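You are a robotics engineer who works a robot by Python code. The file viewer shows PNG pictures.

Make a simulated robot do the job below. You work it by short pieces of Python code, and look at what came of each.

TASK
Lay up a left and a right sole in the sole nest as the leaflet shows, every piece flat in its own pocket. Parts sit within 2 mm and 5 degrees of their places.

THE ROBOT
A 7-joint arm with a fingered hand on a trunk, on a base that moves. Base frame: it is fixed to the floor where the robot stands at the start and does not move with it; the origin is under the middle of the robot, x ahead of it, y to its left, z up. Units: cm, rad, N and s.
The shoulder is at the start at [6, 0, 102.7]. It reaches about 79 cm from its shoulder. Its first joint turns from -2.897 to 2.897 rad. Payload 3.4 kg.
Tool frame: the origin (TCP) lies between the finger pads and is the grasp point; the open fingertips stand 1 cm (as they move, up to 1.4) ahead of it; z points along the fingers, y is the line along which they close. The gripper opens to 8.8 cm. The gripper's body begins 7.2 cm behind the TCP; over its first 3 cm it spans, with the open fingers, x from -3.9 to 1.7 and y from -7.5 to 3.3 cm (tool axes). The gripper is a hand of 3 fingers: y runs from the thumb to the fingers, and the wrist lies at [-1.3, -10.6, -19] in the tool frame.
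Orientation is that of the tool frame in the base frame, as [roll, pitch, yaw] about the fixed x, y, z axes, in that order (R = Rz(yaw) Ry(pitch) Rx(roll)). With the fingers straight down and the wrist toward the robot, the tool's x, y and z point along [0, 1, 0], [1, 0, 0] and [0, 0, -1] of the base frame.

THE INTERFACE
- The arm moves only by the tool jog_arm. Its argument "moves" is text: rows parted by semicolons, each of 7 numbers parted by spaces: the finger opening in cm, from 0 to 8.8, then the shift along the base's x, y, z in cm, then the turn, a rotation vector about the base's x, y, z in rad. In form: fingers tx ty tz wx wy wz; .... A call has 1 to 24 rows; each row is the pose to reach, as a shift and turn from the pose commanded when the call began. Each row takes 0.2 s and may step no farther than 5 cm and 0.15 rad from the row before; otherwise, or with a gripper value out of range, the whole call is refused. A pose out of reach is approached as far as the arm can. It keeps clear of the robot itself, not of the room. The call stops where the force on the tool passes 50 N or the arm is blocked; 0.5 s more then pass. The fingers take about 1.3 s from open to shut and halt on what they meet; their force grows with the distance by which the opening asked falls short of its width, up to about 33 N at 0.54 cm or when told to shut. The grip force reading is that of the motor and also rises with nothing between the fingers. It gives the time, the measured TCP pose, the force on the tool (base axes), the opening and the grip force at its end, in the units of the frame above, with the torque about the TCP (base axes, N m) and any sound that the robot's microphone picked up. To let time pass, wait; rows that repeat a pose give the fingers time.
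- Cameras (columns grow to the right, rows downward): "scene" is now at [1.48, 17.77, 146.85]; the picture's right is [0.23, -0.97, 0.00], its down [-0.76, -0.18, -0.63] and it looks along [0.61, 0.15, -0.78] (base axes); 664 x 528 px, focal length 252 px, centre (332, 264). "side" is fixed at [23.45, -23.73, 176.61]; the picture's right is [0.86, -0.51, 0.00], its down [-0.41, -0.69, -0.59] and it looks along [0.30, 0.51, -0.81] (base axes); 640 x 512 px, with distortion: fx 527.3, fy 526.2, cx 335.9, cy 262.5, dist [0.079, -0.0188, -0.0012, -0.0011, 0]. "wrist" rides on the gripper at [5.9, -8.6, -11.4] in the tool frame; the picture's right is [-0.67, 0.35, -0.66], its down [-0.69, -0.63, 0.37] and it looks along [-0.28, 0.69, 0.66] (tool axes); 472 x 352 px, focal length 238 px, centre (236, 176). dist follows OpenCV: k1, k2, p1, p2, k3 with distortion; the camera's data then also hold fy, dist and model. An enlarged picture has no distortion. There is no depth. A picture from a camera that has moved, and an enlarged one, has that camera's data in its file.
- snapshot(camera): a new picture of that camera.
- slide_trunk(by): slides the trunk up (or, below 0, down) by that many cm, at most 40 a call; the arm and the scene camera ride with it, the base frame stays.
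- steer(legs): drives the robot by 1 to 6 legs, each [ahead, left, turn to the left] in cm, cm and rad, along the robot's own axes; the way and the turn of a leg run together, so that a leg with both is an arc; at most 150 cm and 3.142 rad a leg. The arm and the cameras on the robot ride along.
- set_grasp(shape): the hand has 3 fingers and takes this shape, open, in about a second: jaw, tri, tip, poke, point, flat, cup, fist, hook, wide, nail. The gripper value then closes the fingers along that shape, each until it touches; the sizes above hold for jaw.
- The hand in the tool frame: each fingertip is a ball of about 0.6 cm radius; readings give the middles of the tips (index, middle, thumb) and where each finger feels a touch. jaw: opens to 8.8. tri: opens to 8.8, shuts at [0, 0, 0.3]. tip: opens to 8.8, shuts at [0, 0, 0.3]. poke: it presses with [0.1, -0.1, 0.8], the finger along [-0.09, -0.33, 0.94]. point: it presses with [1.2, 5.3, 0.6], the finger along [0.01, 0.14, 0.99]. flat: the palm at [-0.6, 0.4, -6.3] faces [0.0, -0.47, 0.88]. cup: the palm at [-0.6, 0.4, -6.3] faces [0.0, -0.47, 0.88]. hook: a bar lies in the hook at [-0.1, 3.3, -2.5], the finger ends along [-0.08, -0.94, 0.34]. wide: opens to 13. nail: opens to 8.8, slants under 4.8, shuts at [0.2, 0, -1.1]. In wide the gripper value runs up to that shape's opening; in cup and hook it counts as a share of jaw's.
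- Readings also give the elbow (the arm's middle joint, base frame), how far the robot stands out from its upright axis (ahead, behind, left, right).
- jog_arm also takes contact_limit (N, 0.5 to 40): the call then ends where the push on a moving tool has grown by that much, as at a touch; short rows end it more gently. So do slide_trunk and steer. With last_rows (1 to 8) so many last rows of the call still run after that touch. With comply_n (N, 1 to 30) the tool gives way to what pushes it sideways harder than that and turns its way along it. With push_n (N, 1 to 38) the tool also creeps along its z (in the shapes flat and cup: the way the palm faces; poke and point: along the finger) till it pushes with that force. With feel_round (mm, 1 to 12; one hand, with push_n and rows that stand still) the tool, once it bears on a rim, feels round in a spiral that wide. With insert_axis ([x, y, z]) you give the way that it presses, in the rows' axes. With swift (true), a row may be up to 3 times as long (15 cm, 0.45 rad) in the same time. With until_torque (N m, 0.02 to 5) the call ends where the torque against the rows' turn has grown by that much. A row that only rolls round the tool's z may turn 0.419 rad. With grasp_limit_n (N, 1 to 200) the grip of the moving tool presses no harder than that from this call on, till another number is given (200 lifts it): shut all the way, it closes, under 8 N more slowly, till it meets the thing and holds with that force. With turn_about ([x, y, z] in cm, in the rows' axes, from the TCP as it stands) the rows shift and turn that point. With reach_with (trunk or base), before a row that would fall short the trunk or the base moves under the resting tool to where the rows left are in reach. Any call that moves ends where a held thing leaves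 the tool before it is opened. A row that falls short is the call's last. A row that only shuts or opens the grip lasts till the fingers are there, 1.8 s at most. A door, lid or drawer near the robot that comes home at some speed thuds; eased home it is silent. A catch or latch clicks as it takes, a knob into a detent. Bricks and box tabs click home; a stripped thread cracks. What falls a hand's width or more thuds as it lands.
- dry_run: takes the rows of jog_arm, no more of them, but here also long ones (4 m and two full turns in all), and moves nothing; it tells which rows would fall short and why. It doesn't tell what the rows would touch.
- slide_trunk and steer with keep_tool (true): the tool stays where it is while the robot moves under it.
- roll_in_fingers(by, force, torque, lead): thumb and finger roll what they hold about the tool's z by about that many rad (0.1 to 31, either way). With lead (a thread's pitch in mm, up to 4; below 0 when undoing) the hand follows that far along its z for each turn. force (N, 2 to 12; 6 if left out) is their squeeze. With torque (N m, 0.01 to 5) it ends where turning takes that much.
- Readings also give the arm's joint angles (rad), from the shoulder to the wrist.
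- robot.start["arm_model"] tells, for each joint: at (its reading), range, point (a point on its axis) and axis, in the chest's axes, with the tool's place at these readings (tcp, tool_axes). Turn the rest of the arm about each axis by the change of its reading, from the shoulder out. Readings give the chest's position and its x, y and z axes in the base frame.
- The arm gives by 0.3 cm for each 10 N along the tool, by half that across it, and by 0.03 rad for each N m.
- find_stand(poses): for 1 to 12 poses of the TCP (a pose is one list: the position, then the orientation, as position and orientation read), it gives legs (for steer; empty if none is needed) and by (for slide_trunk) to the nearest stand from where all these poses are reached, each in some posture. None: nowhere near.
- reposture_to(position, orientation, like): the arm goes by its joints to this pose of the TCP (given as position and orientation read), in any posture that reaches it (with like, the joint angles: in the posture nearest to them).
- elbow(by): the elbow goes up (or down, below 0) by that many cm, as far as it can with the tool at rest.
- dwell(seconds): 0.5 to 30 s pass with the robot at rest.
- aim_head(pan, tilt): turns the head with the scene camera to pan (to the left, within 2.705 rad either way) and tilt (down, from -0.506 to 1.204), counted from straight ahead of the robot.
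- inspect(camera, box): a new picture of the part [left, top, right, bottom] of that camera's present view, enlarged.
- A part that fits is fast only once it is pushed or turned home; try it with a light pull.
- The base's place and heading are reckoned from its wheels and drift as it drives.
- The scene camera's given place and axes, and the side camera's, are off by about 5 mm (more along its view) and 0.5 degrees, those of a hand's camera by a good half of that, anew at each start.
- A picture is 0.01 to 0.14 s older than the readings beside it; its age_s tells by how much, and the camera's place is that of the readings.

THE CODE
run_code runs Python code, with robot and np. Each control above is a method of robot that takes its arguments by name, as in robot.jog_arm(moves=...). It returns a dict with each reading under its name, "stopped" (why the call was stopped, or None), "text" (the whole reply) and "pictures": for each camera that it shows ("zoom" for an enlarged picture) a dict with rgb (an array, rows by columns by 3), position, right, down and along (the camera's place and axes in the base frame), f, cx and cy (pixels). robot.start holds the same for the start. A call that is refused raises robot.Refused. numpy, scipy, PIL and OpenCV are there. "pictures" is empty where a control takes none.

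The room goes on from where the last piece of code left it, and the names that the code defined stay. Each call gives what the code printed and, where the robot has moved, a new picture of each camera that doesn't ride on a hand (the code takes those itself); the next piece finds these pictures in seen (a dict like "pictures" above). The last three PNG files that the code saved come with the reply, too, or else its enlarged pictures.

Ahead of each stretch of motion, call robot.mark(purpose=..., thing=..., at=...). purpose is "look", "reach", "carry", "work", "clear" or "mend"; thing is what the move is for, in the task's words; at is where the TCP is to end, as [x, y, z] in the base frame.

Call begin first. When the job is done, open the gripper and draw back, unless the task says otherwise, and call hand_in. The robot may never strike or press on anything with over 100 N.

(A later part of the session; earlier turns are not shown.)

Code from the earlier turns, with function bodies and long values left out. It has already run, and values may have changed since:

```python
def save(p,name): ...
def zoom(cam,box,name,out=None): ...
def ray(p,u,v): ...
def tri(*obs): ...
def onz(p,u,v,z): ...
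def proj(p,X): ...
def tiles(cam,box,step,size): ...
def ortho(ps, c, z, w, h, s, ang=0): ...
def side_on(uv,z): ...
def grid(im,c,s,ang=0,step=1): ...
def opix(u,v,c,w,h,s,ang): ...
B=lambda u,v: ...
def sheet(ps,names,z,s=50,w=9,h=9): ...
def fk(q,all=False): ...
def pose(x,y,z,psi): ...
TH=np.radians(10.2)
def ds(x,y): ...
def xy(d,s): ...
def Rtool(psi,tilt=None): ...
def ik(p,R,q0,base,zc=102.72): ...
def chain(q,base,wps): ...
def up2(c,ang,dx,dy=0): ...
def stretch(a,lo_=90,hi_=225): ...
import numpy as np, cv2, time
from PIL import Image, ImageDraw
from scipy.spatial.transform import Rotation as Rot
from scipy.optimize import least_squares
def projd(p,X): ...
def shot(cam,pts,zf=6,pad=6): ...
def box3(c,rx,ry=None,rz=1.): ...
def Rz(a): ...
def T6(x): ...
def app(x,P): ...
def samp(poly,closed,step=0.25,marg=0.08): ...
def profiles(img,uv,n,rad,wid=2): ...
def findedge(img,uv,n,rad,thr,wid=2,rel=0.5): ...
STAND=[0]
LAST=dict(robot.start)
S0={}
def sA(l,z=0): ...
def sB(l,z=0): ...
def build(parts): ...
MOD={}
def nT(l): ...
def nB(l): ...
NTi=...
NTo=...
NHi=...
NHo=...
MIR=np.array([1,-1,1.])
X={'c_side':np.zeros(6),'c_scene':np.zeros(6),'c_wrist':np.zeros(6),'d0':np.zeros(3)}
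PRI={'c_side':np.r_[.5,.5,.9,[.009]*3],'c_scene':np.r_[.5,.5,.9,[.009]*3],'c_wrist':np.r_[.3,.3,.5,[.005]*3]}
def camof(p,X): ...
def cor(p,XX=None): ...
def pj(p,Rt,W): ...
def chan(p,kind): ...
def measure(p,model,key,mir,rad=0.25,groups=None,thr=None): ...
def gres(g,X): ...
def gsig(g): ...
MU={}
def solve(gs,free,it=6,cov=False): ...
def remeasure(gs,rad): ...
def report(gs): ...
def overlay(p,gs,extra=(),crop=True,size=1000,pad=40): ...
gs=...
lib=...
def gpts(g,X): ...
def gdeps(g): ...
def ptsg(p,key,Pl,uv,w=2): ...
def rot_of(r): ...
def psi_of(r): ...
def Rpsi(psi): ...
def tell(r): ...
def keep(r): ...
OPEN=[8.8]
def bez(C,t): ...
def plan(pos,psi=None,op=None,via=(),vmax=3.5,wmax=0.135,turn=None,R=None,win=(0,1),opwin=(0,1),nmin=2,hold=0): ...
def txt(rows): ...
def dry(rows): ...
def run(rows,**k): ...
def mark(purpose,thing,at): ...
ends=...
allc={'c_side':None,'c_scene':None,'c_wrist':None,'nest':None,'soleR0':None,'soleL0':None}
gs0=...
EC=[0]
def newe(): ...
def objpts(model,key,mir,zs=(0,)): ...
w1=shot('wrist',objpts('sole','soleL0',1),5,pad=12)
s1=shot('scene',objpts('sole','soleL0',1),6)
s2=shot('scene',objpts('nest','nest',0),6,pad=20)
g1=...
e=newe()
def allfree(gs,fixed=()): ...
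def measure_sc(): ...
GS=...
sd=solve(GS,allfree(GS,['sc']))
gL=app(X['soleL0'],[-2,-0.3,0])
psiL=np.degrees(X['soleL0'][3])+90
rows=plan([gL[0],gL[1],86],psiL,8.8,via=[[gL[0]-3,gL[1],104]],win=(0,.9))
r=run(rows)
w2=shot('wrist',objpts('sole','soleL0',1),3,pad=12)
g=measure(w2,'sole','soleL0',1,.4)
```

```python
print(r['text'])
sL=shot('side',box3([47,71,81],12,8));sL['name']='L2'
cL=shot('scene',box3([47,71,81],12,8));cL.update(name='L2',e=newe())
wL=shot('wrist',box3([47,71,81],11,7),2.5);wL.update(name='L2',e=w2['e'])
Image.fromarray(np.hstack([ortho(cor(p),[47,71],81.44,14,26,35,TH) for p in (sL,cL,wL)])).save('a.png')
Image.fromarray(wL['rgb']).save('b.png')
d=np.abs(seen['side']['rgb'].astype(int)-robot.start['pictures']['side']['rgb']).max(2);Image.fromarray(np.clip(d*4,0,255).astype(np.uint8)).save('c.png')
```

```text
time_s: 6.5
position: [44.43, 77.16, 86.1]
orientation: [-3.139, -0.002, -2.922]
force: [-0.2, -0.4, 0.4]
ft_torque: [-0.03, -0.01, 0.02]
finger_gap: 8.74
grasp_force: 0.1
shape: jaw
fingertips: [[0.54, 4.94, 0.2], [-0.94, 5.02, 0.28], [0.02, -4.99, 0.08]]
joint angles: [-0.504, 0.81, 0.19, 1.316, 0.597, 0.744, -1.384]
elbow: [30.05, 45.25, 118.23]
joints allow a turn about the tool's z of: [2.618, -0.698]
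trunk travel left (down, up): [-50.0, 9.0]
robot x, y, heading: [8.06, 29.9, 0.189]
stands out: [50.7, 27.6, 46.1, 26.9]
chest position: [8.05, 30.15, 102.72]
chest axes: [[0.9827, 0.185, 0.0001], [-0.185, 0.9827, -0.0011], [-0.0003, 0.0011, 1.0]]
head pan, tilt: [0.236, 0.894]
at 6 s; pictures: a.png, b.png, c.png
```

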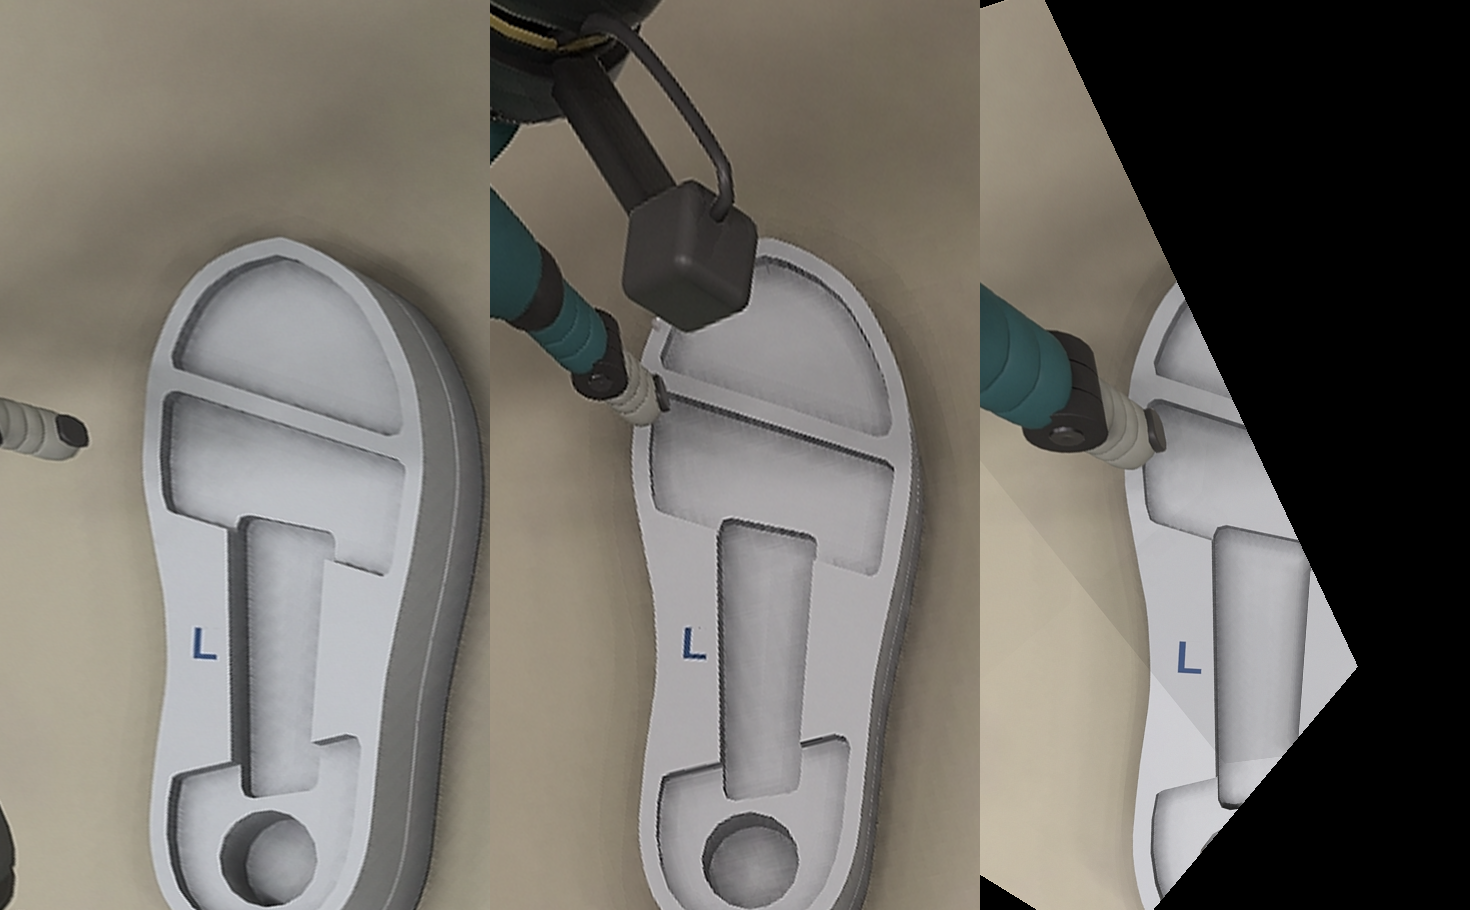

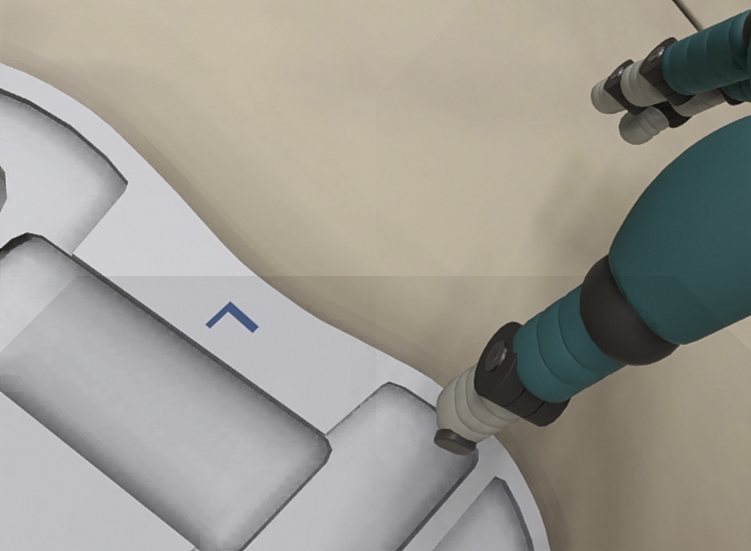

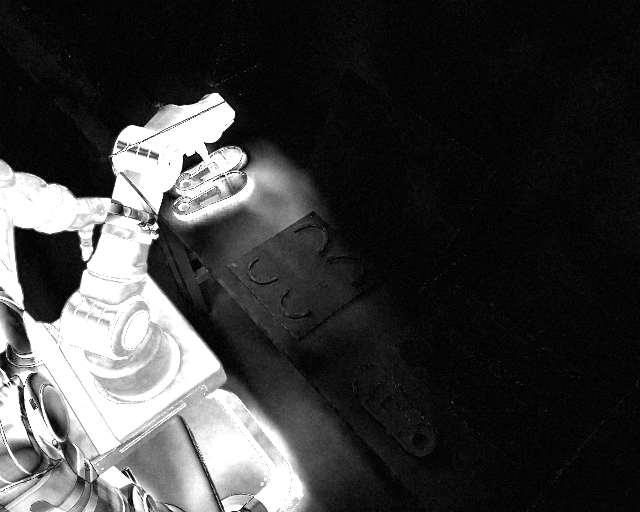

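```python
toe=up2([47,71],TH,6.2,-1.0);a0=np.radians(7.5)
X['soleL1']=np.array([*up2(toe,a0,-10.22,-0.48),81.44,a0])
sL=shot('side',objpts('sole','soleL1',1),pad=10);sL['name']='L2'
g2=[measure(p,'sole','soleL1',1,.6) for p in (sL,cL)]
for rad in(.4,.2,.1):
    solve(g2,{'soleL1':[0,1,3]});g2=remeasure(g2,rad)
g2.append(measure(wL,'sole','soleL1',1,.5))
PRI['soleL1']=np.array([9,9,9,9.]);del PRI['soleL1']
GS+=g2
for rad in(.3,.15,.1):
    sd=solve(GS,allfree(GS,['sc']));GS=remeasure(GS,rad)
sd=solve(GS,allfree(GS));report(GS)
for k in X:
    if k in sd: print(k,X[k],sd[k])
overlay(wL,GS).save('a.png')
```

```text
side side_nest nest  205 mad mm 0.15 mean -0.04
side side_nest nest m 204 mad mm 0.21 mean -0.05
side side_R soleR0  435 mad mm 0.08 mean 0.01
side side_L soleL0 m 409 mad mm 0.13 mean -0.01
scene scene_nest nest  205 mad mm 0.14 mean -0.10
scene scene_nest nest m 142 mad mm 0.19 mean -0.12
scene scene_R soleR0  428 mad mm 0.08 mean -0.01
wrist wrist_nest nest  204 mad mm 0.26 mean -0.21
wrist wrist_nest nest m 199 mad mm 0.21 mean -0.16
wrist A_L soleL0 m 407 mad mm 0.11 mean -0.06
scene A_L soleL0 m 256 mad mm 0.08 mean -0.00
scene A_n nest  117 mad mm 0.11 mean -0.08
scene A_n nest m 115 mad mm 0.15 mean -0.09
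side L2 soleL1 m 311 mad mm 0.11 mean -0.00
scene L2 soleL1 m 312 mad mm 0.09 mean -0.01
wrist L2 soleL1 m 118 mad mm 0.07 mean -0.03
c_side [-0.008  0.371  0.476 -0.002 -0.    -0.001] [0.244 0.202 0.373 0.001 0.002 0.003]
c_scene [ 0.51   0.142 -0.079 -0.003  0.001 -0.   ] [0.154 0.203 0.289 0.001 0.002 0.003]
c_wrist [-0.017 -0.172 -0.399 -0.004 -0.004 -0.002] [0.193 0.129 0.207 0.002 0.002 0.002]
d0 [-0.126  0.352  0.004] [0.13  0.122 0.001]
nest [52.389 38.402 81.48   0.186] [0.167 0.162 0.305 0.003]
soleR0 [50.701  2.069 81.886  1.718] [0.278 0.261 0.305 0.003]
soleL0 [45.966 77.605 81.904  0.225] [0.069 0.08  0.306 0.003]
sc [0.99] [0.003]
e1 [ 0.016 -0.001  0.034 -0.001  0.001  0.   ] [0.044 0.045 0.042 0.001 0.001 0.001]
e2 [-0.018  0.004 -0.022  0.    -0.     0.001] [0.044 0.045 0.043 0.001 0.001 0.001]
e3 [-0.     0.041 -0.031  0.     0.     0.   ] [0.039 0.04  0.041 0.001 0.001 0.001]
e4 [-0.015  0.003  0.015  0.     0.     0.   ] [0.044 0.045 0.041 0.001 0.001 0.001]
e5 [ 0.001  0.001 -0.008  0.     0.    -0.001] [0.05  0.05  0.048 0.001 0.001 0.001]
e6 [ 0.017 -0.046  0.015 -0.    -0.     0.   ] [0.038 0.041 0.043 0.001 0.001 0.001]
soleL1 [42.976 69.369 82.008  0.107] [0.076 0.086 0.299 0.003]
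at 6 s; pictures: a.png
```

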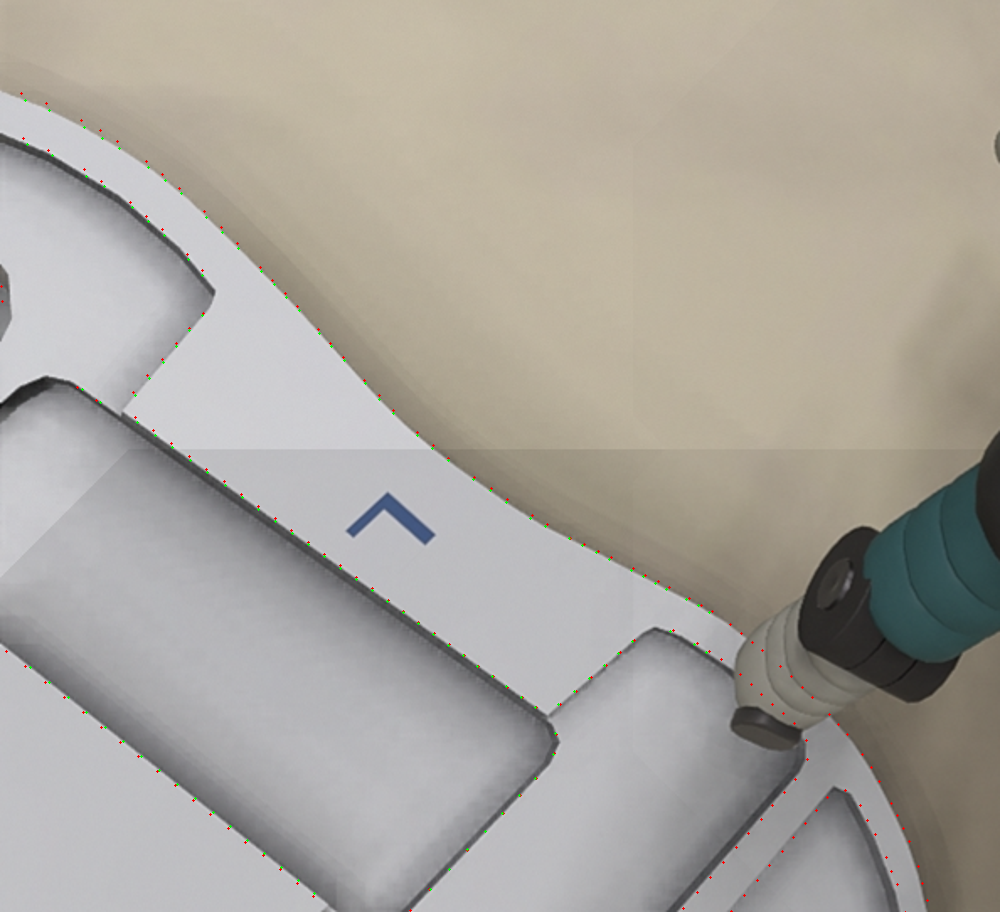

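```python
def bake():
    s=X['sc'][0]
    for m in MOD.values():
        if 'P' in m: m['P']=m['P']*s
    SC[0]*=s;X['sc']=np.array([1.])
SC=[1.];bake()
def toolw(P,p=None):
    if p is None: return rot_of(LAST).apply(P)+np.array(LAST['position'])
    return Rot.from_euler('xyz',p['ori']).apply(P)+p['tcp']
tips=toolw(np.array(LAST['fingertips']))
f1=shot('wrist',tips[:2],6,pad=12);f2=shot('wrist',tips[2:],6,pad=20)
def circ3(c,r,p,n=40):
    o=camof(p,X)[1];d=c-o;d/=np.linalg.norm(d);a=np.cross(d,[0,0,1]);a/=np.linalg.norm(a);b=np.cross(d,a)
    return np.array([c+r*(a*np.cos(t)+b*np.sin(t)) for t in np.arange(n)*2*np.pi/n])
overlay(f1,[],[circ3(t,.6,f1) for t in tips[:2]]+[tips[:2]],crop=False,size=944).save('a.png')
overlay(f2,[],[circ3(tips[2],.6,f2),tips[2:]],crop=False,size=944).save('b.png')
print(f1['rgb'].shape,f2['rgb'].shape)
for p in (S0['wrist_nest'],w1,w2):
    R=Rot.from_euler('xyz',p['ori']);print(R.inv().apply(p['position']-p['tcp']),R.inv().apply(p['along']),R.inv().apply(p['right']))
```

```text
(352, 471, 3) (351, 472, 3)
[  5.881  -8.578 -11.207] [-0.284  0.694  0.661] [-0.671  0.348 -0.654]
[  5.878  -8.577 -11.335] [-0.286  0.695  0.659] [-0.67   0.347 -0.657]
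[  5.935  -8.567 -11.436] [-0.284  0.694  0.661] [-0.668  0.351 -0.656]
at 6 s; pictures: a.png, b.png
```

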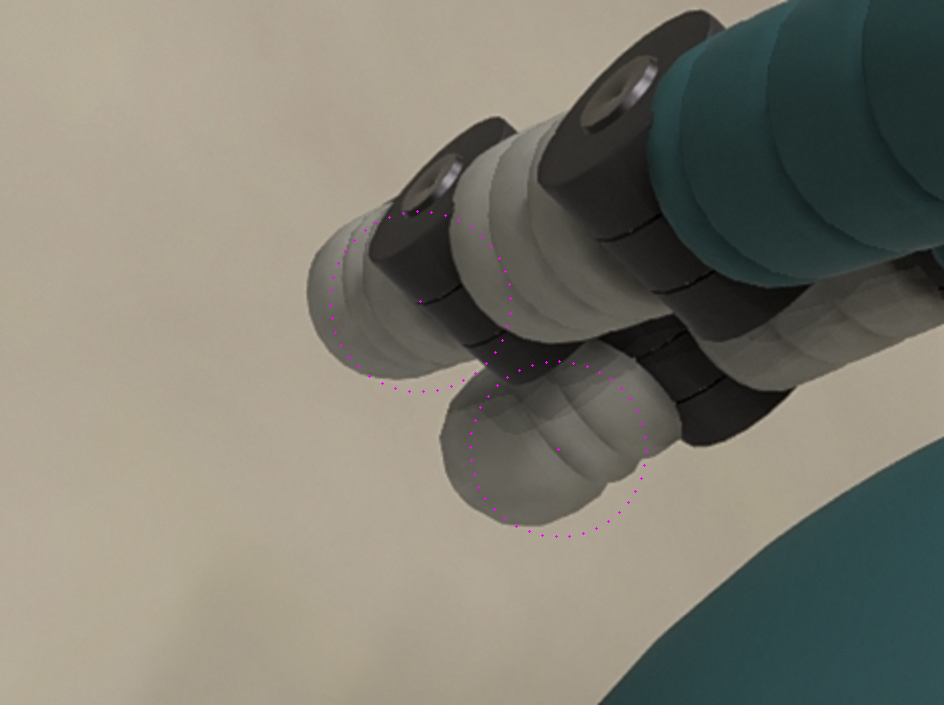

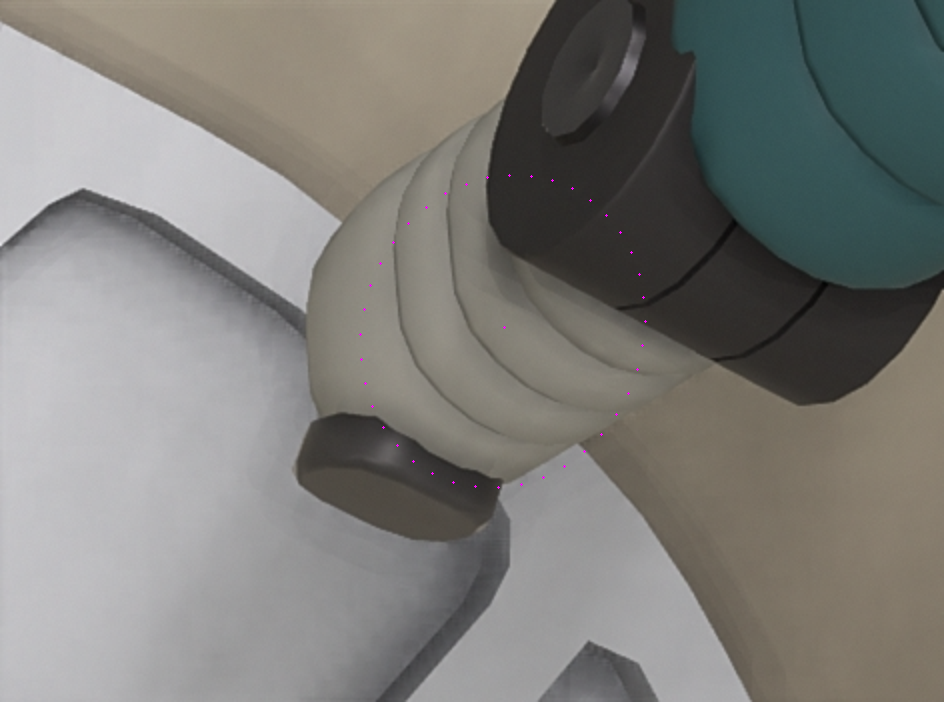

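```python
MOUNTS=[]
def addmount(p):
    R=Rot.from_euler('xyz',p['ori']);C=Rot.from_matrix(np.stack([p['right'],p['down'],p['along']],1))
    MOUNTS.append(np.r_[R.inv().apply(p['position']-p['tcp']),(R.inv()*C).as_rotvec()])
for p in (S0['wrist_nest'],w1,w2): addmount(p)
M0=np.mean(MOUNTS,0);M0[:3]=[5.9,-8.58,-11.37];print(M0)
X['d9']=np.zeros(3);X['tool']=np.zeros(4)
def toolpic(p):
    q={k:v for k,v in p.items() if k!='e'};R=Rot.from_rotvec(M0[3:]).as_matrix()
    q.update(position=M0[:3].copy(),right=R[:,0],down=R[:,1],along=R[:,2],stand=9,name='tips');return q
def allfree(gs,fixed=()):
    ks=set()
    for g in gs:
        if g is not None: ks|=gdeps(g)
    return {k:None for k in ks if k and k not in fixed and k not in('d%d'%STAND[0],'d9','tool')}
tp=np.array(LAST['fingertips'])
GT=[ptsg(toolpic(f1),'tool',tp[:2],np.array([(395,291),(528,437)])/2.004,w=1.5),ptsg(toolpic(f2),'tool',tp[2:],np.array([(450,322)])/2,w=3)]
for g in GT: g['scaled']=False
def calib(show=True,rads=(.1,),fixed=()):
    global GS
    for rad in rads:
        solve(GS+GT,allfree(GS+GT,fixed));bake();GS=[g for g in remeasure(GS,rad) if g is not None]
    sd=solve(GS+GT,allfree(GS+GT,fixed));bake()
    if show:
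        for k in X:
            if k in sd: print(k,X[k],sd[k])
        print('scale',SC,[gres(g,X) for g in GT])
calib(rads=(.1,.1))
def hand(p):
    """true tool pose for a wrist picture: rotation, position"""
    R,t=camof(p,X);Rm,tm=camof(toolpic(p),X);Rt=R@Rm.T;return Rot.from_matrix(Rt),t-Rt@tm
print(hand(wL)[1],LAST['position'])
```

```text
[  5.9    -8.58  -11.37   -0.725   0.818   2.283]
c_side [ 0.131  0.289  0.396 -0.002 -0.001 -0.003] [0.225 0.103 0.212 0.001 0.002 0.002]
c_scene [ 0.612  0.012 -0.121 -0.003  0.    -0.001] [0.138 0.106 0.146 0.001 0.002 0.002]
c_wrist [ 0.177 -0.141 -0.43  -0.003 -0.005 -0.002] [0.034 0.047 0.073 0.002 0.001 0.002]
d0 [-0.045  0.404  0.005] [0.12  0.093 0.001]
nest [52.504 38.414 81.646  0.188] [0.151 0.102 0.087 0.003]
soleR0 [50.87   2.099 82.045  1.72 ] [0.255 0.164 0.092 0.003]
soleL0 [46.026 77.581 82.079  0.226] [0.059 0.069 0.087 0.003]
sc [1.] [0.002]
e1 [ 0.028  0.017  0.037 -0.001  0.001  0.   ] [0.043 0.044 0.041 0.001 0.001 0.001]
e2 [ 0.005  0.031 -0.016  0.001 -0.     0.001] [0.041 0.043 0.042 0.001 0.001 0.001]
e3 [ 0.007  0.038 -0.029  0.     0.     0.   ] [0.039 0.04  0.041 0.001 0.001 0.001]
e4 [-0.028 -0.014  0.019  0.     0.    -0.   ] [0.043 0.044 0.041 0.001 0.001 0.001]
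e5 [-0.033 -0.046 -0.018  0.     0.    -0.001] [0.045 0.045 0.045 0.001 0.001 0.001]
e6 [ 0.02  -0.025  0.01  -0.    -0.     0.   ] [0.037 0.04  0.042 0.001 0.001 0.001]
soleL1 [43.058 69.384 82.143  0.109] [0.065 0.058 0.079 0.003]
scale [np.float64(0.9896825976899399)] [array([-0.26 ,  1.239,  2.565,  1.936]), array([ 8.263, -2.697])]
[44.36  77.113 86.142] [44.43, 77.16, 86.1]
at 6 s; pictures: none, as the robot has not moved
```

```python
gL=app(X['soleL1'],[-2,-0.3,0]);psiL=np.degrees(X['soleL1'][3])+90
mark('reach','left sole',[gL[0],gL[1],81.7])
r=run(plan([gL[0],gL[1],84.2],psiL,8.8,via=[[gL[0],gL[1],86.3]],vmax=2.5));print(gL,psiL)
w3=shot('wrist',objpts('sole','soleL1',1),2.5,pad=12);w3.update(e=newe(),name='L_hover2');addmount(w3)
g=measure(w3,'sole','soleL1',1,.3);report([g]);overlay(w3,[g]).save('a.png');print(MOUNTS[-1])
```

```text
t 8.3 stop None pos [41.12, 68.85, 84.28] ori [3.134, 0.009, -3.03] psi 96.40 F [-0.1, 0.6, -0.5] gap 8.74 grip 0.0 tips [[0.54, 4.94, 0.2], [-0.94, 5.02, 0.28], [0.02, -4.99, 0.08]] q [-0.274, 0.559, 0.335, 1.852, 0.799, 0.494, -1.637] elbow [28.63, 39.24, 123.46] {}
[41.102 68.869 82.143] 96.21772461588407
wrist L_hover2 soleL1 m 259 mad mm 0.18 mean -0.08
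[  5.867  -8.553 -11.419  -0.722   0.818   2.283]
at 8 s; pictures: scene, side, a.png
```

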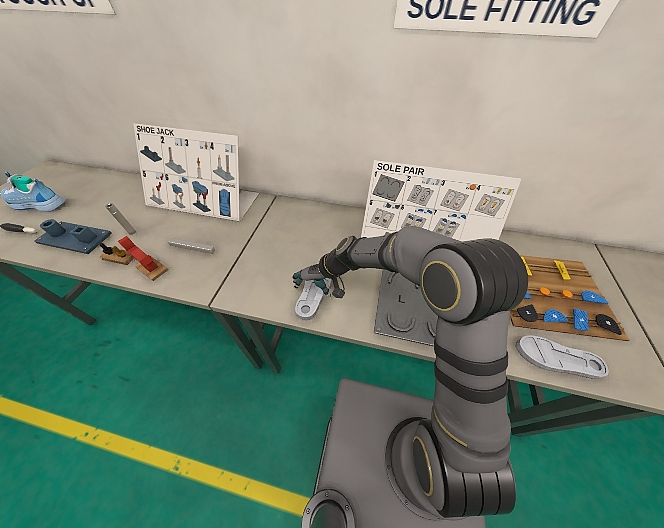

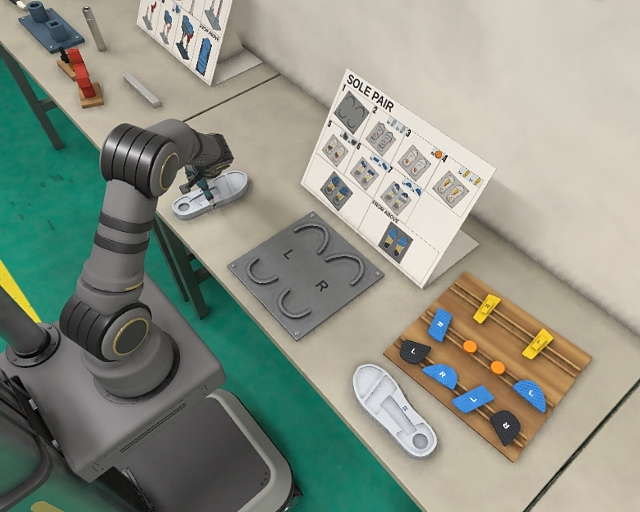

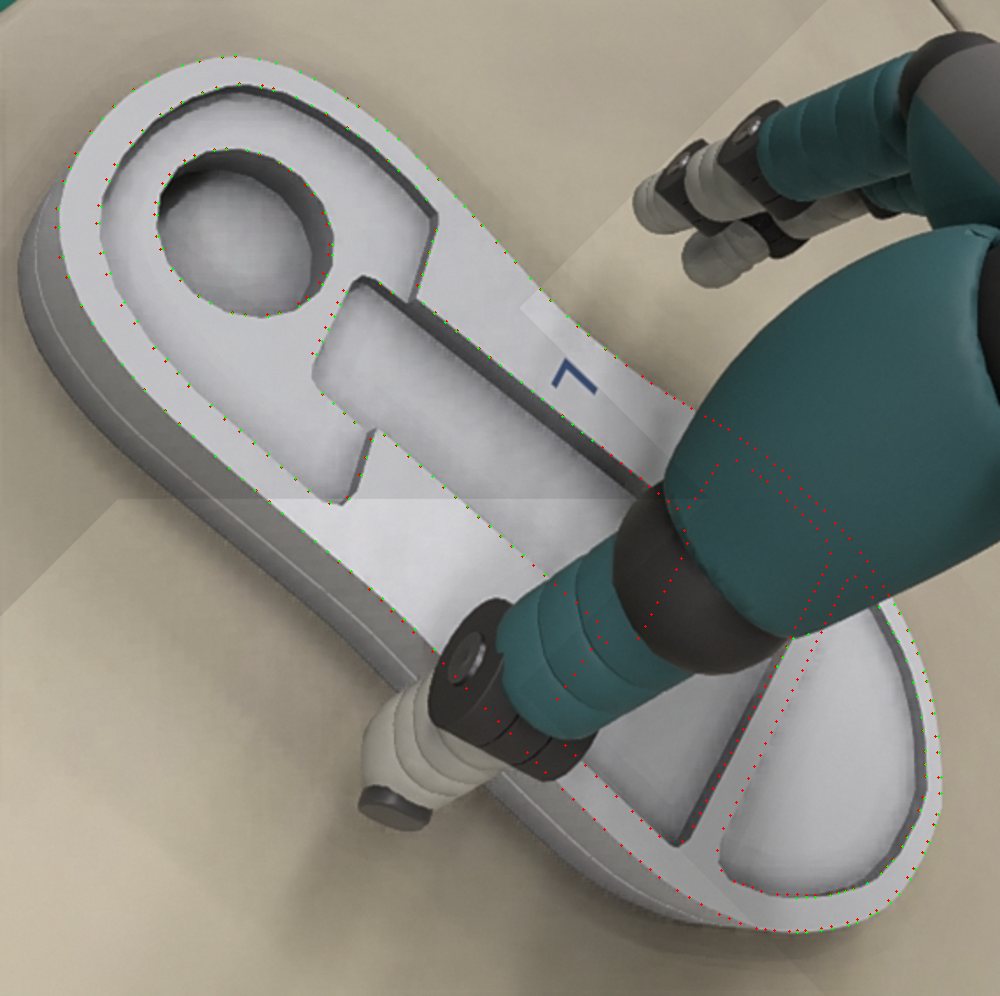

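```python
GS.append(g)
r=run(plan([gL[0],gL[1],81.65],psiL,8.0,vmax=1.5))
r=run([[0,0,0,0,0,0,0]],grasp_limit_n=20);print(r['text'])
w4=shot('wrist',objpts('sole','soleL1',1),2.5,pad=12);w4.update(e=newe(),name='L_grip');addmount(w4)
X['soleL2']=X['soleL1'].copy()
g=measure(w4,'sole','soleL2',1,.3);report([g]);overlay(w4,[g]).save('a.png')
```

```text
t 9.6 stop None pos [40.97, 68.85, 81.63] ori [-3.14, -0.009, -3.034] psi 96.17 F [-0.6, 0.5, 1.0] gap 8.05 grip 0.2 tips [[0.52, 4.41, 0.35], [-0.93, 4.6, 0.3], [-0.05, -4.65, 0.12]] q [-0.265, 0.635, 0.351, 1.838, 0.813, 0.452, -1.674] elbow [29.91, 40.02, 121.92] {}
t 11.0 stop None pos [40.97, 68.84, 81.61] ori [-3.14, -0.009, -3.034] psi 96.17 F [0.3, 0.0, -0.2] gap 6.06 grip 17.8 tips [[0.56, 3.45, 0.39], [-0.94, 3.63, 0.29], [-0.01, -3.7, 0.17]] q [-0.265, 0.635, 0.351, 1.838, 0.812, 0.452, -1.676] elbow [29.91, 40.02, 121.92] {'touch': [[0.48, 3.0, 0.4], None, [-0.02, -3.29, 0.22]]}
time_s: 11.0
position: [40.97, 68.84, 81.61]
orientation: [-3.14, -0.009, -3.034]
force: [0.3, 0.0, -0.2]
mean force: [-0.24, 0.33, -0.38]
ft_torque: [0.04, -0.02, -0.05]
finger_gap: 6.06
grasp_force: 17.8
shape: jaw
fingertips: [[0.56, 3.45, 0.39], [-0.94, 3.63, 0.29], [-0.01, -3.7, 0.17]]
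touch: [[0.48, 3.0, 0.4], -, [-0.02, -3.29, 0.22]]
joint angles: [-0.265, 0.635, 0.351, 1.838, 0.812, 0.452, -1.676]
elbow: [29.91, 40.02, 121.92]
joints allow a turn about the tool's z of: [6.283, -2.443]
trunk travel left (down, up): [-50.0, 9.0]
robot x, y, heading: [8.06, 29.9, 0.189]
stands out: [44.7, 27.6, 38.2, 26.9]
chest position: [8.04, 30.13, 102.72]
chest axes: [[0.9827, 0.185, 0.0002], [-0.185, 0.9827, -0.001], [-0.0004, 0.0009, 1.0]]
head pan, tilt: [0.236, 0.894]
wrist L_grip soleL2 m 188 mad mm 1.45 mean 0.12
at 11 s; pictures: scene, side, a.png
```

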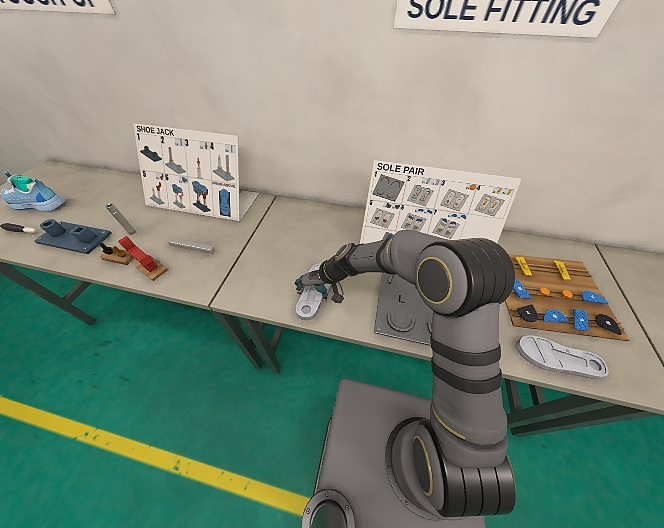

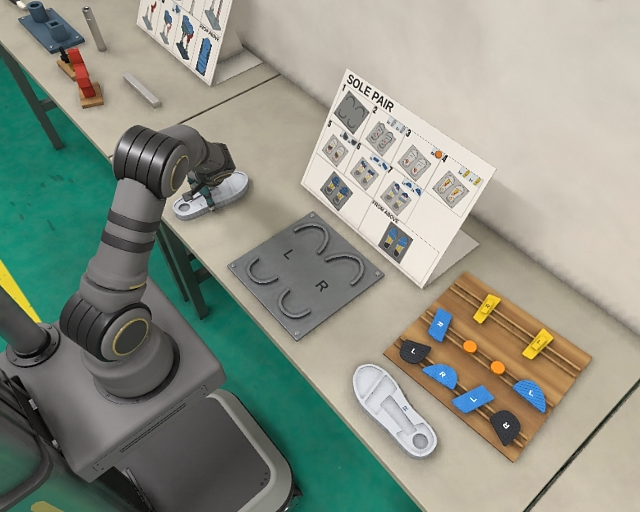

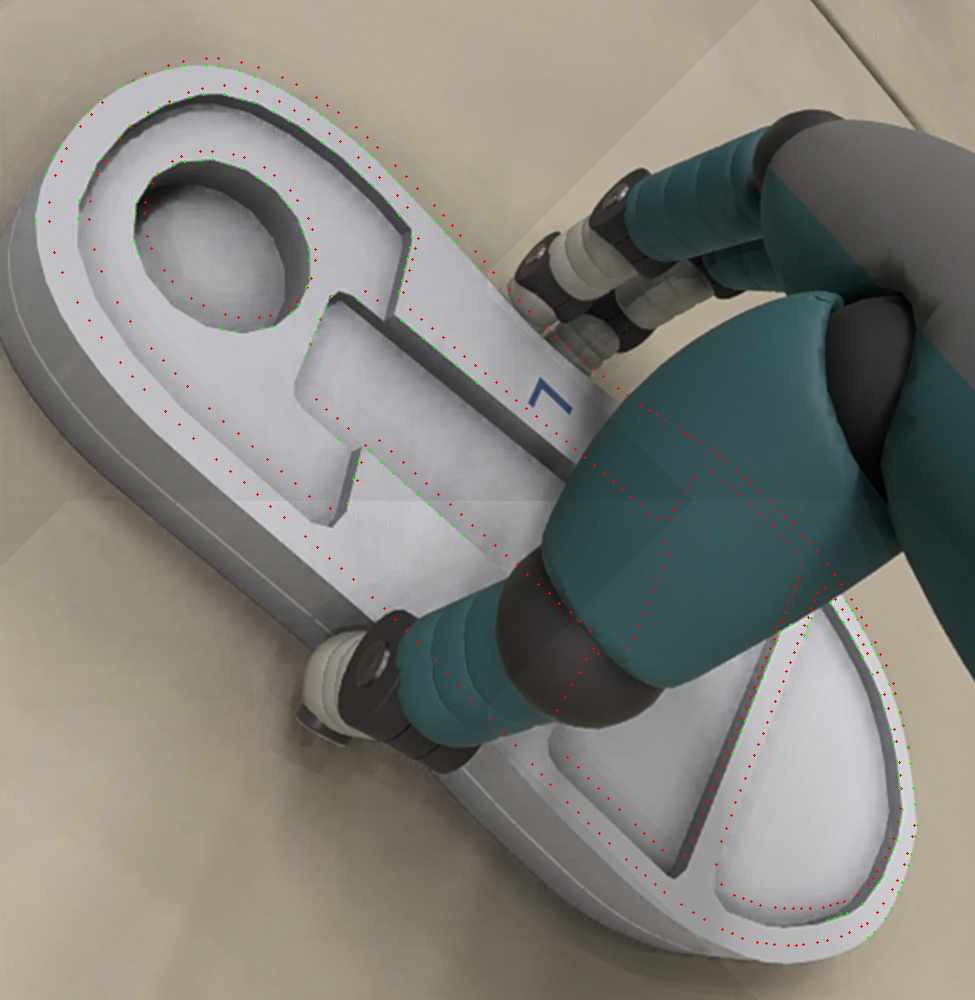

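```python
g=measure(w4,'sole','soleL2',1,.5)
for rad in(.3,.15,.1):
    solve([g],{'soleL2':None});g=remeasure([g],rad)[0]
report([g]);print(X['soleL2'],X['soleL1'])
# seat of the sole in the nest (right one; left is mirrored)
inn=MOD['nest']['P'][MOD['nest']['G']=='in'];mo=MOD['sole']['G']=='out';SO=MOD['sole']['P'][mo];SN=MOD['sole']['N'][mo]
def gaps(x):
    W=app([x[0],x[1],0,x[2]],SO);N=SN@Rz(x[2]).T;j=np.argmin(((inn[:,None]-W[None])**2).sum(2),1);return ((inn-W[j])*N[j]).sum(1)
s=least_squares(lambda x:gaps(x)-x[3],[-.3,-5.8,0,.15]);SEAT=s.x;print('seat',SEAT,np.std(s.fun))
def pose2Rt(x): R,t=T6(x);return Rot.from_matrix(R),t
def Rt2pose(R,t):
    z=R.apply([0,0,1]);ax=np.cross([0,0,1],z);n=np.linalg.norm(ax);w=ax/n*np.arcsin(n) if n>1e-9 else np.zeros(3)
    return np.r_[t,(Rot.from_rotvec(-w)*R).as_rotvec()[2],w[:2]]
def inhand(p,key):
    Rh,th=hand(p);R,t=pose2Rt(X[key]);return Rh.inv()*R,Rh.inv().apply(t-th)
def fromhand(p,ih):
    Rh,th=hand(p);return Rt2pose(Rh*ih[0],Rh.apply(ih[1])+th)
def handfor(x,ih):
    R,t=pose2Rt(x);Rh=R*ih[0].inv();return Rh,t-Rh.apply(ih[1])
def seat(mir):
    s=-1 if mir else 1;return np.r_[app(X['nest'],[SEAT[0],s*SEAT[1],0]),X['nest'][3]+s*SEAT[2]]
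IH=inhand(w4,'soleL2');tg=seat(1);tg[2]=82.8;Rh,th=handfor(tg,IH);print(th,Rh.as_euler('xyz'))
mark('carry','left sole',th)
r=run(plan(np.array(LAST['position'])+[0,0,2.5],op=0,vmax=1.5))
w5=shot('wrist',app(fromhand(dict(w4,**robot.snapshot(camera='wrist')['pictures']['wrist']),IH),SO),2.5,pad=12);w5.update(e=newe(),name='L_lift');addmount(w5)
X['soleL3']=fromhand(w5,IH)
g=measure(w5,'sole','soleL3',1,.3);report([g]);overlay(w5,[g]).save('a.png')
```

```text
wrist L_grip soleL2 m 263 mad mm 0.12 mean -0.07
[43.091 69.121 82.167  0.111] [43.058 69.384 82.143  0.109]
seat [-0.35  -5.682  0.016  0.093] 0.024852676859040964
[49.03  43.455 82.308] [-3.14  -0.01  -2.973]
t 12.3 stop None pos [40.98, 68.75, 84.08] ori [-3.14, -0.009, -3.034] psi 96.17 F [0.3, 0.0, -0.1] gap 5.77 grip 20.3 tips [[0.45, 3.37, 0.39], [-0.92, 3.58, 0.34], [-0.01, -3.51, 0.37]] q [-0.318, 0.56, 0.286, 1.84, 0.817, 0.518, -1.63] elbow [28.26, 39.86, 123.14] {'touch': [[0.5, 3.12, 0.27], [-1.02, 3.21, 0.26], [0.01, -3.06, 0.19]]}
wrist L_lift soleL3 m 197 mad mm 1.55 mean 0.11
at 12 s; pictures: scene, side, a.png
```

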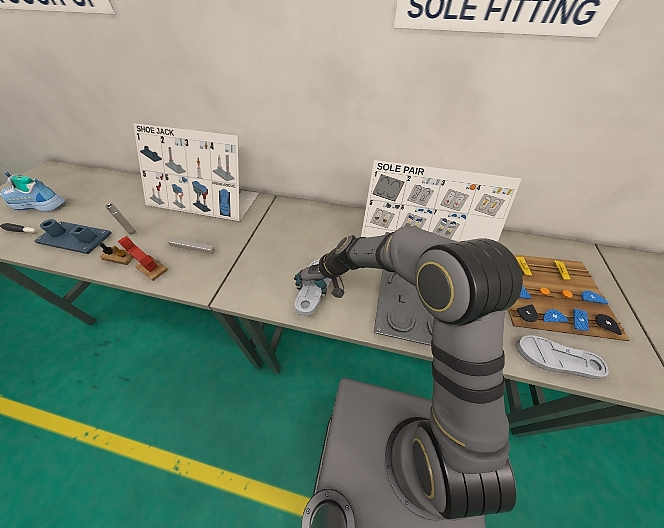

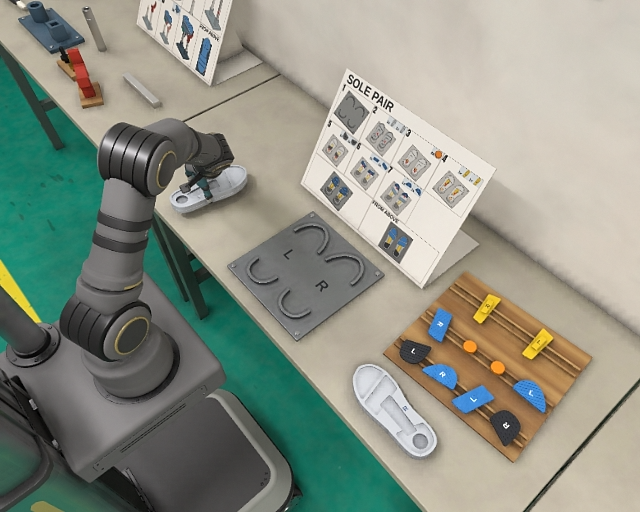

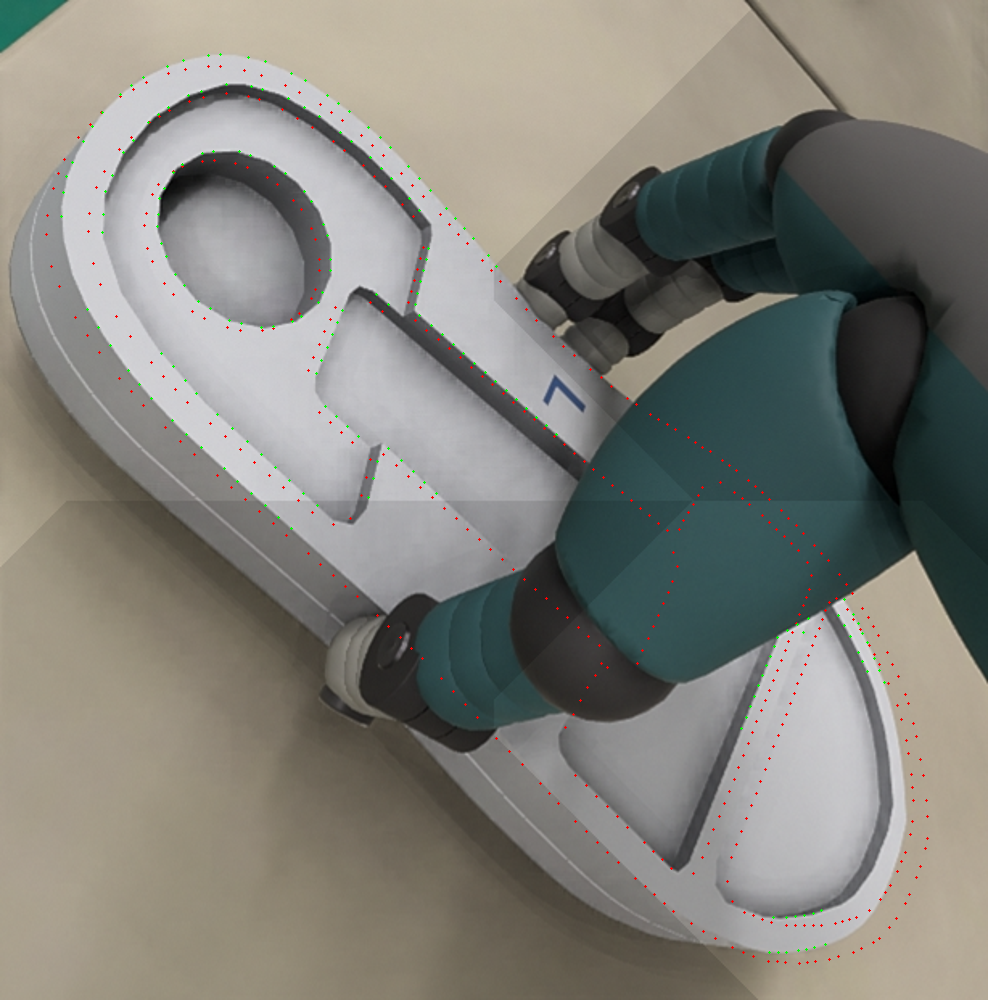

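```python
def fit(gs,free,rads=(.4,.25,.15,.1),show=True):
    for rad in rads:
        gs=[g for g in remeasure(gs,rad) if g is not None];sd=solve(gs,free)
    if show:
        report(gs)
        for k in free: print(k,X[k],sd[k])
    return gs
def shots(pts,name,cams=('wrist','side','scene'),wz=3):
    o={}
    for c in cams:
        p=shot(c,pts,wz if c=='wrist' else 6,pad=10)
        if p is None: continue
        p['name']=name
        if c!='side': p['e']=newe()
        if c=='wrist': addmount(p)
        o[c]=p
    return o
o=shots(app(X['soleL3'],SO),'L_lift',('side','scene'));o['wrist']=w5
gl=fit([g],{'soleL3':None},rads=(.5,.4,.25,.15,.1))
gl=fit(gl+[measure(o[c],'sole','soleL3',1,.3) for c in('side','scene')],{'soleL3':None,w5['e']:None,o['scene']['e']:None},rads=(.15,.1))
IH=inhand(w5,'soleL3');print(IH[0].as_euler('xyz',degrees=True),IH[1])
def sheet(o,gs,extra=(),size=700):
    ims=[overlay(p,gs,extra,size=size) for p in o.values()];W=sum(i.size[0] for i in ims);H=max(i.size[1] for i in ims)
    S=Image.new('RGB',(W,H));x=0
    for i in ims: S.paste(i,(x,0));x+=i.size[0]
    return S
sheet(o,gl,size=600).save('a.png')
```

```text
wrist L_lift soleL3 m 239 mad mm 0.12 mean -0.10
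soleL3 [43.191 69.206 84.571  0.12  -0.005  0.043] [0.005 0.008 0.014 0.002 0.003 0.001]
wrist L_lift soleL3 m 239 mad mm 0.13 mean -0.10
side L_lift soleL3 m 222 mad mm 0.13 mean -0.01
scene L_lift soleL3 m 194 mad mm 0.12 mean -0.06
soleL3 [43.137 69.258 84.541  0.119 -0.004  0.044] [0.008 0.03  0.029 0.001 0.002 0.001]
e9 [-0.056  0.051 -0.024  0.     0.001 -0.   ] [0.009 0.028 0.027 0.001 0.001 0.001]
e10 [ 0.007 -0.05  -0.01   0.    -0.     0.   ] [0.022 0.026 0.039 0.001 0.001 0.001]
[-179.844   -2.045  179.335] [-2.159  0.213 -0.44 ]
at 12 s; pictures: a.png
```

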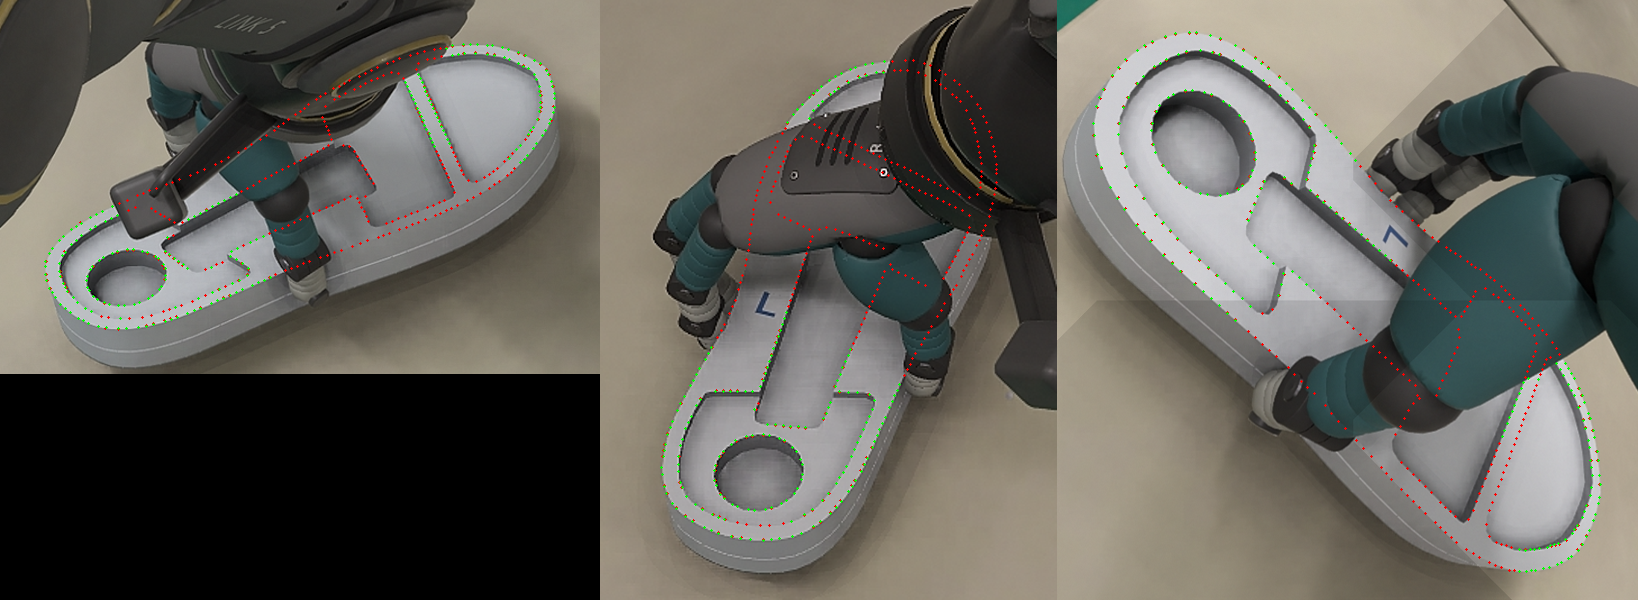

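```python
GS+=gl
tg=seat(1);tg[2]=84.5;Rh,th=handfor(tg,IH);p0=np.array(LAST['position'])
rows=plan(th,R=Rh,op=0,via=[p0+[0,0,3],th+[0,0,3.5]],vmax=3.2);dry(rows);r=run(rows)
pts=np.vstack([app(tg,SO),objpts('nest','nest',1)])
o=shots(pts,'L_nest');X['soleL4']=fromhand(o['wrist'],IH)
gl=fit([measure(o['wrist'],'sole','soleL4',1,.3)],{'soleL4':None})
gl+=[measure(o[c],'sole','soleL4',1,.2) for c in('side','scene')]
gn=[measure(o[c],'nest','nest',m,.15) for c in o for m in(0,1)];report(gn)
sheet(o,gl+gn,size=650).save('a.png');print(tg)
```

```text
every row is in reach
fingertips at the last pose, as now bent (base frame): [[48.0, 46.7, 83.5], [49.4, 47.0, 83.6], [49.6, 40.0, 83.6]]
t 15.6 stop None pos [49.13, 43.41, 84.09] ori [-3.134, 0.041, -2.981] psi 99.18 F [-0.4, 1.0, 0.3] gap 5.5 grip 20.4 tips [[0.52, 3.38, 0.31], [-0.92, 3.58, 0.34], [0.02, -3.41, 0.31]] q [0.258, 0.457, 0.14, 1.984, 0.768, 0.904, -2.241] elbow [29.01, 30.46, 124.77] {'touch': [[0.53, 3.07, 0.29], [-1.01, 3.17, 0.31], [0.02, -3.14, 0.22]]}
wrist L_nest soleL4 m 258 mad mm 0.11 mean -0.07
soleL4 [51.203 43.667 84.535  0.159 -0.008  0.016] [0.004 0.006 0.009 0.001 0.002 0.001]
wrist L_nest nest m 20 mad mm 0.69 mean 0.27
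side L_nest nest  37 mad mm 0.25 mean -0.18
side L_nest nest m 85 mad mm 0.23 mean -0.06
scene L_nest nest  108 mad mm 0.27 mean -0.05
scene L_nest nest m 98 mad mm 0.50 mean 0.14
[51.101 43.931 84.5    0.172]
at 16 s; pictures: scene, side, a.png
```

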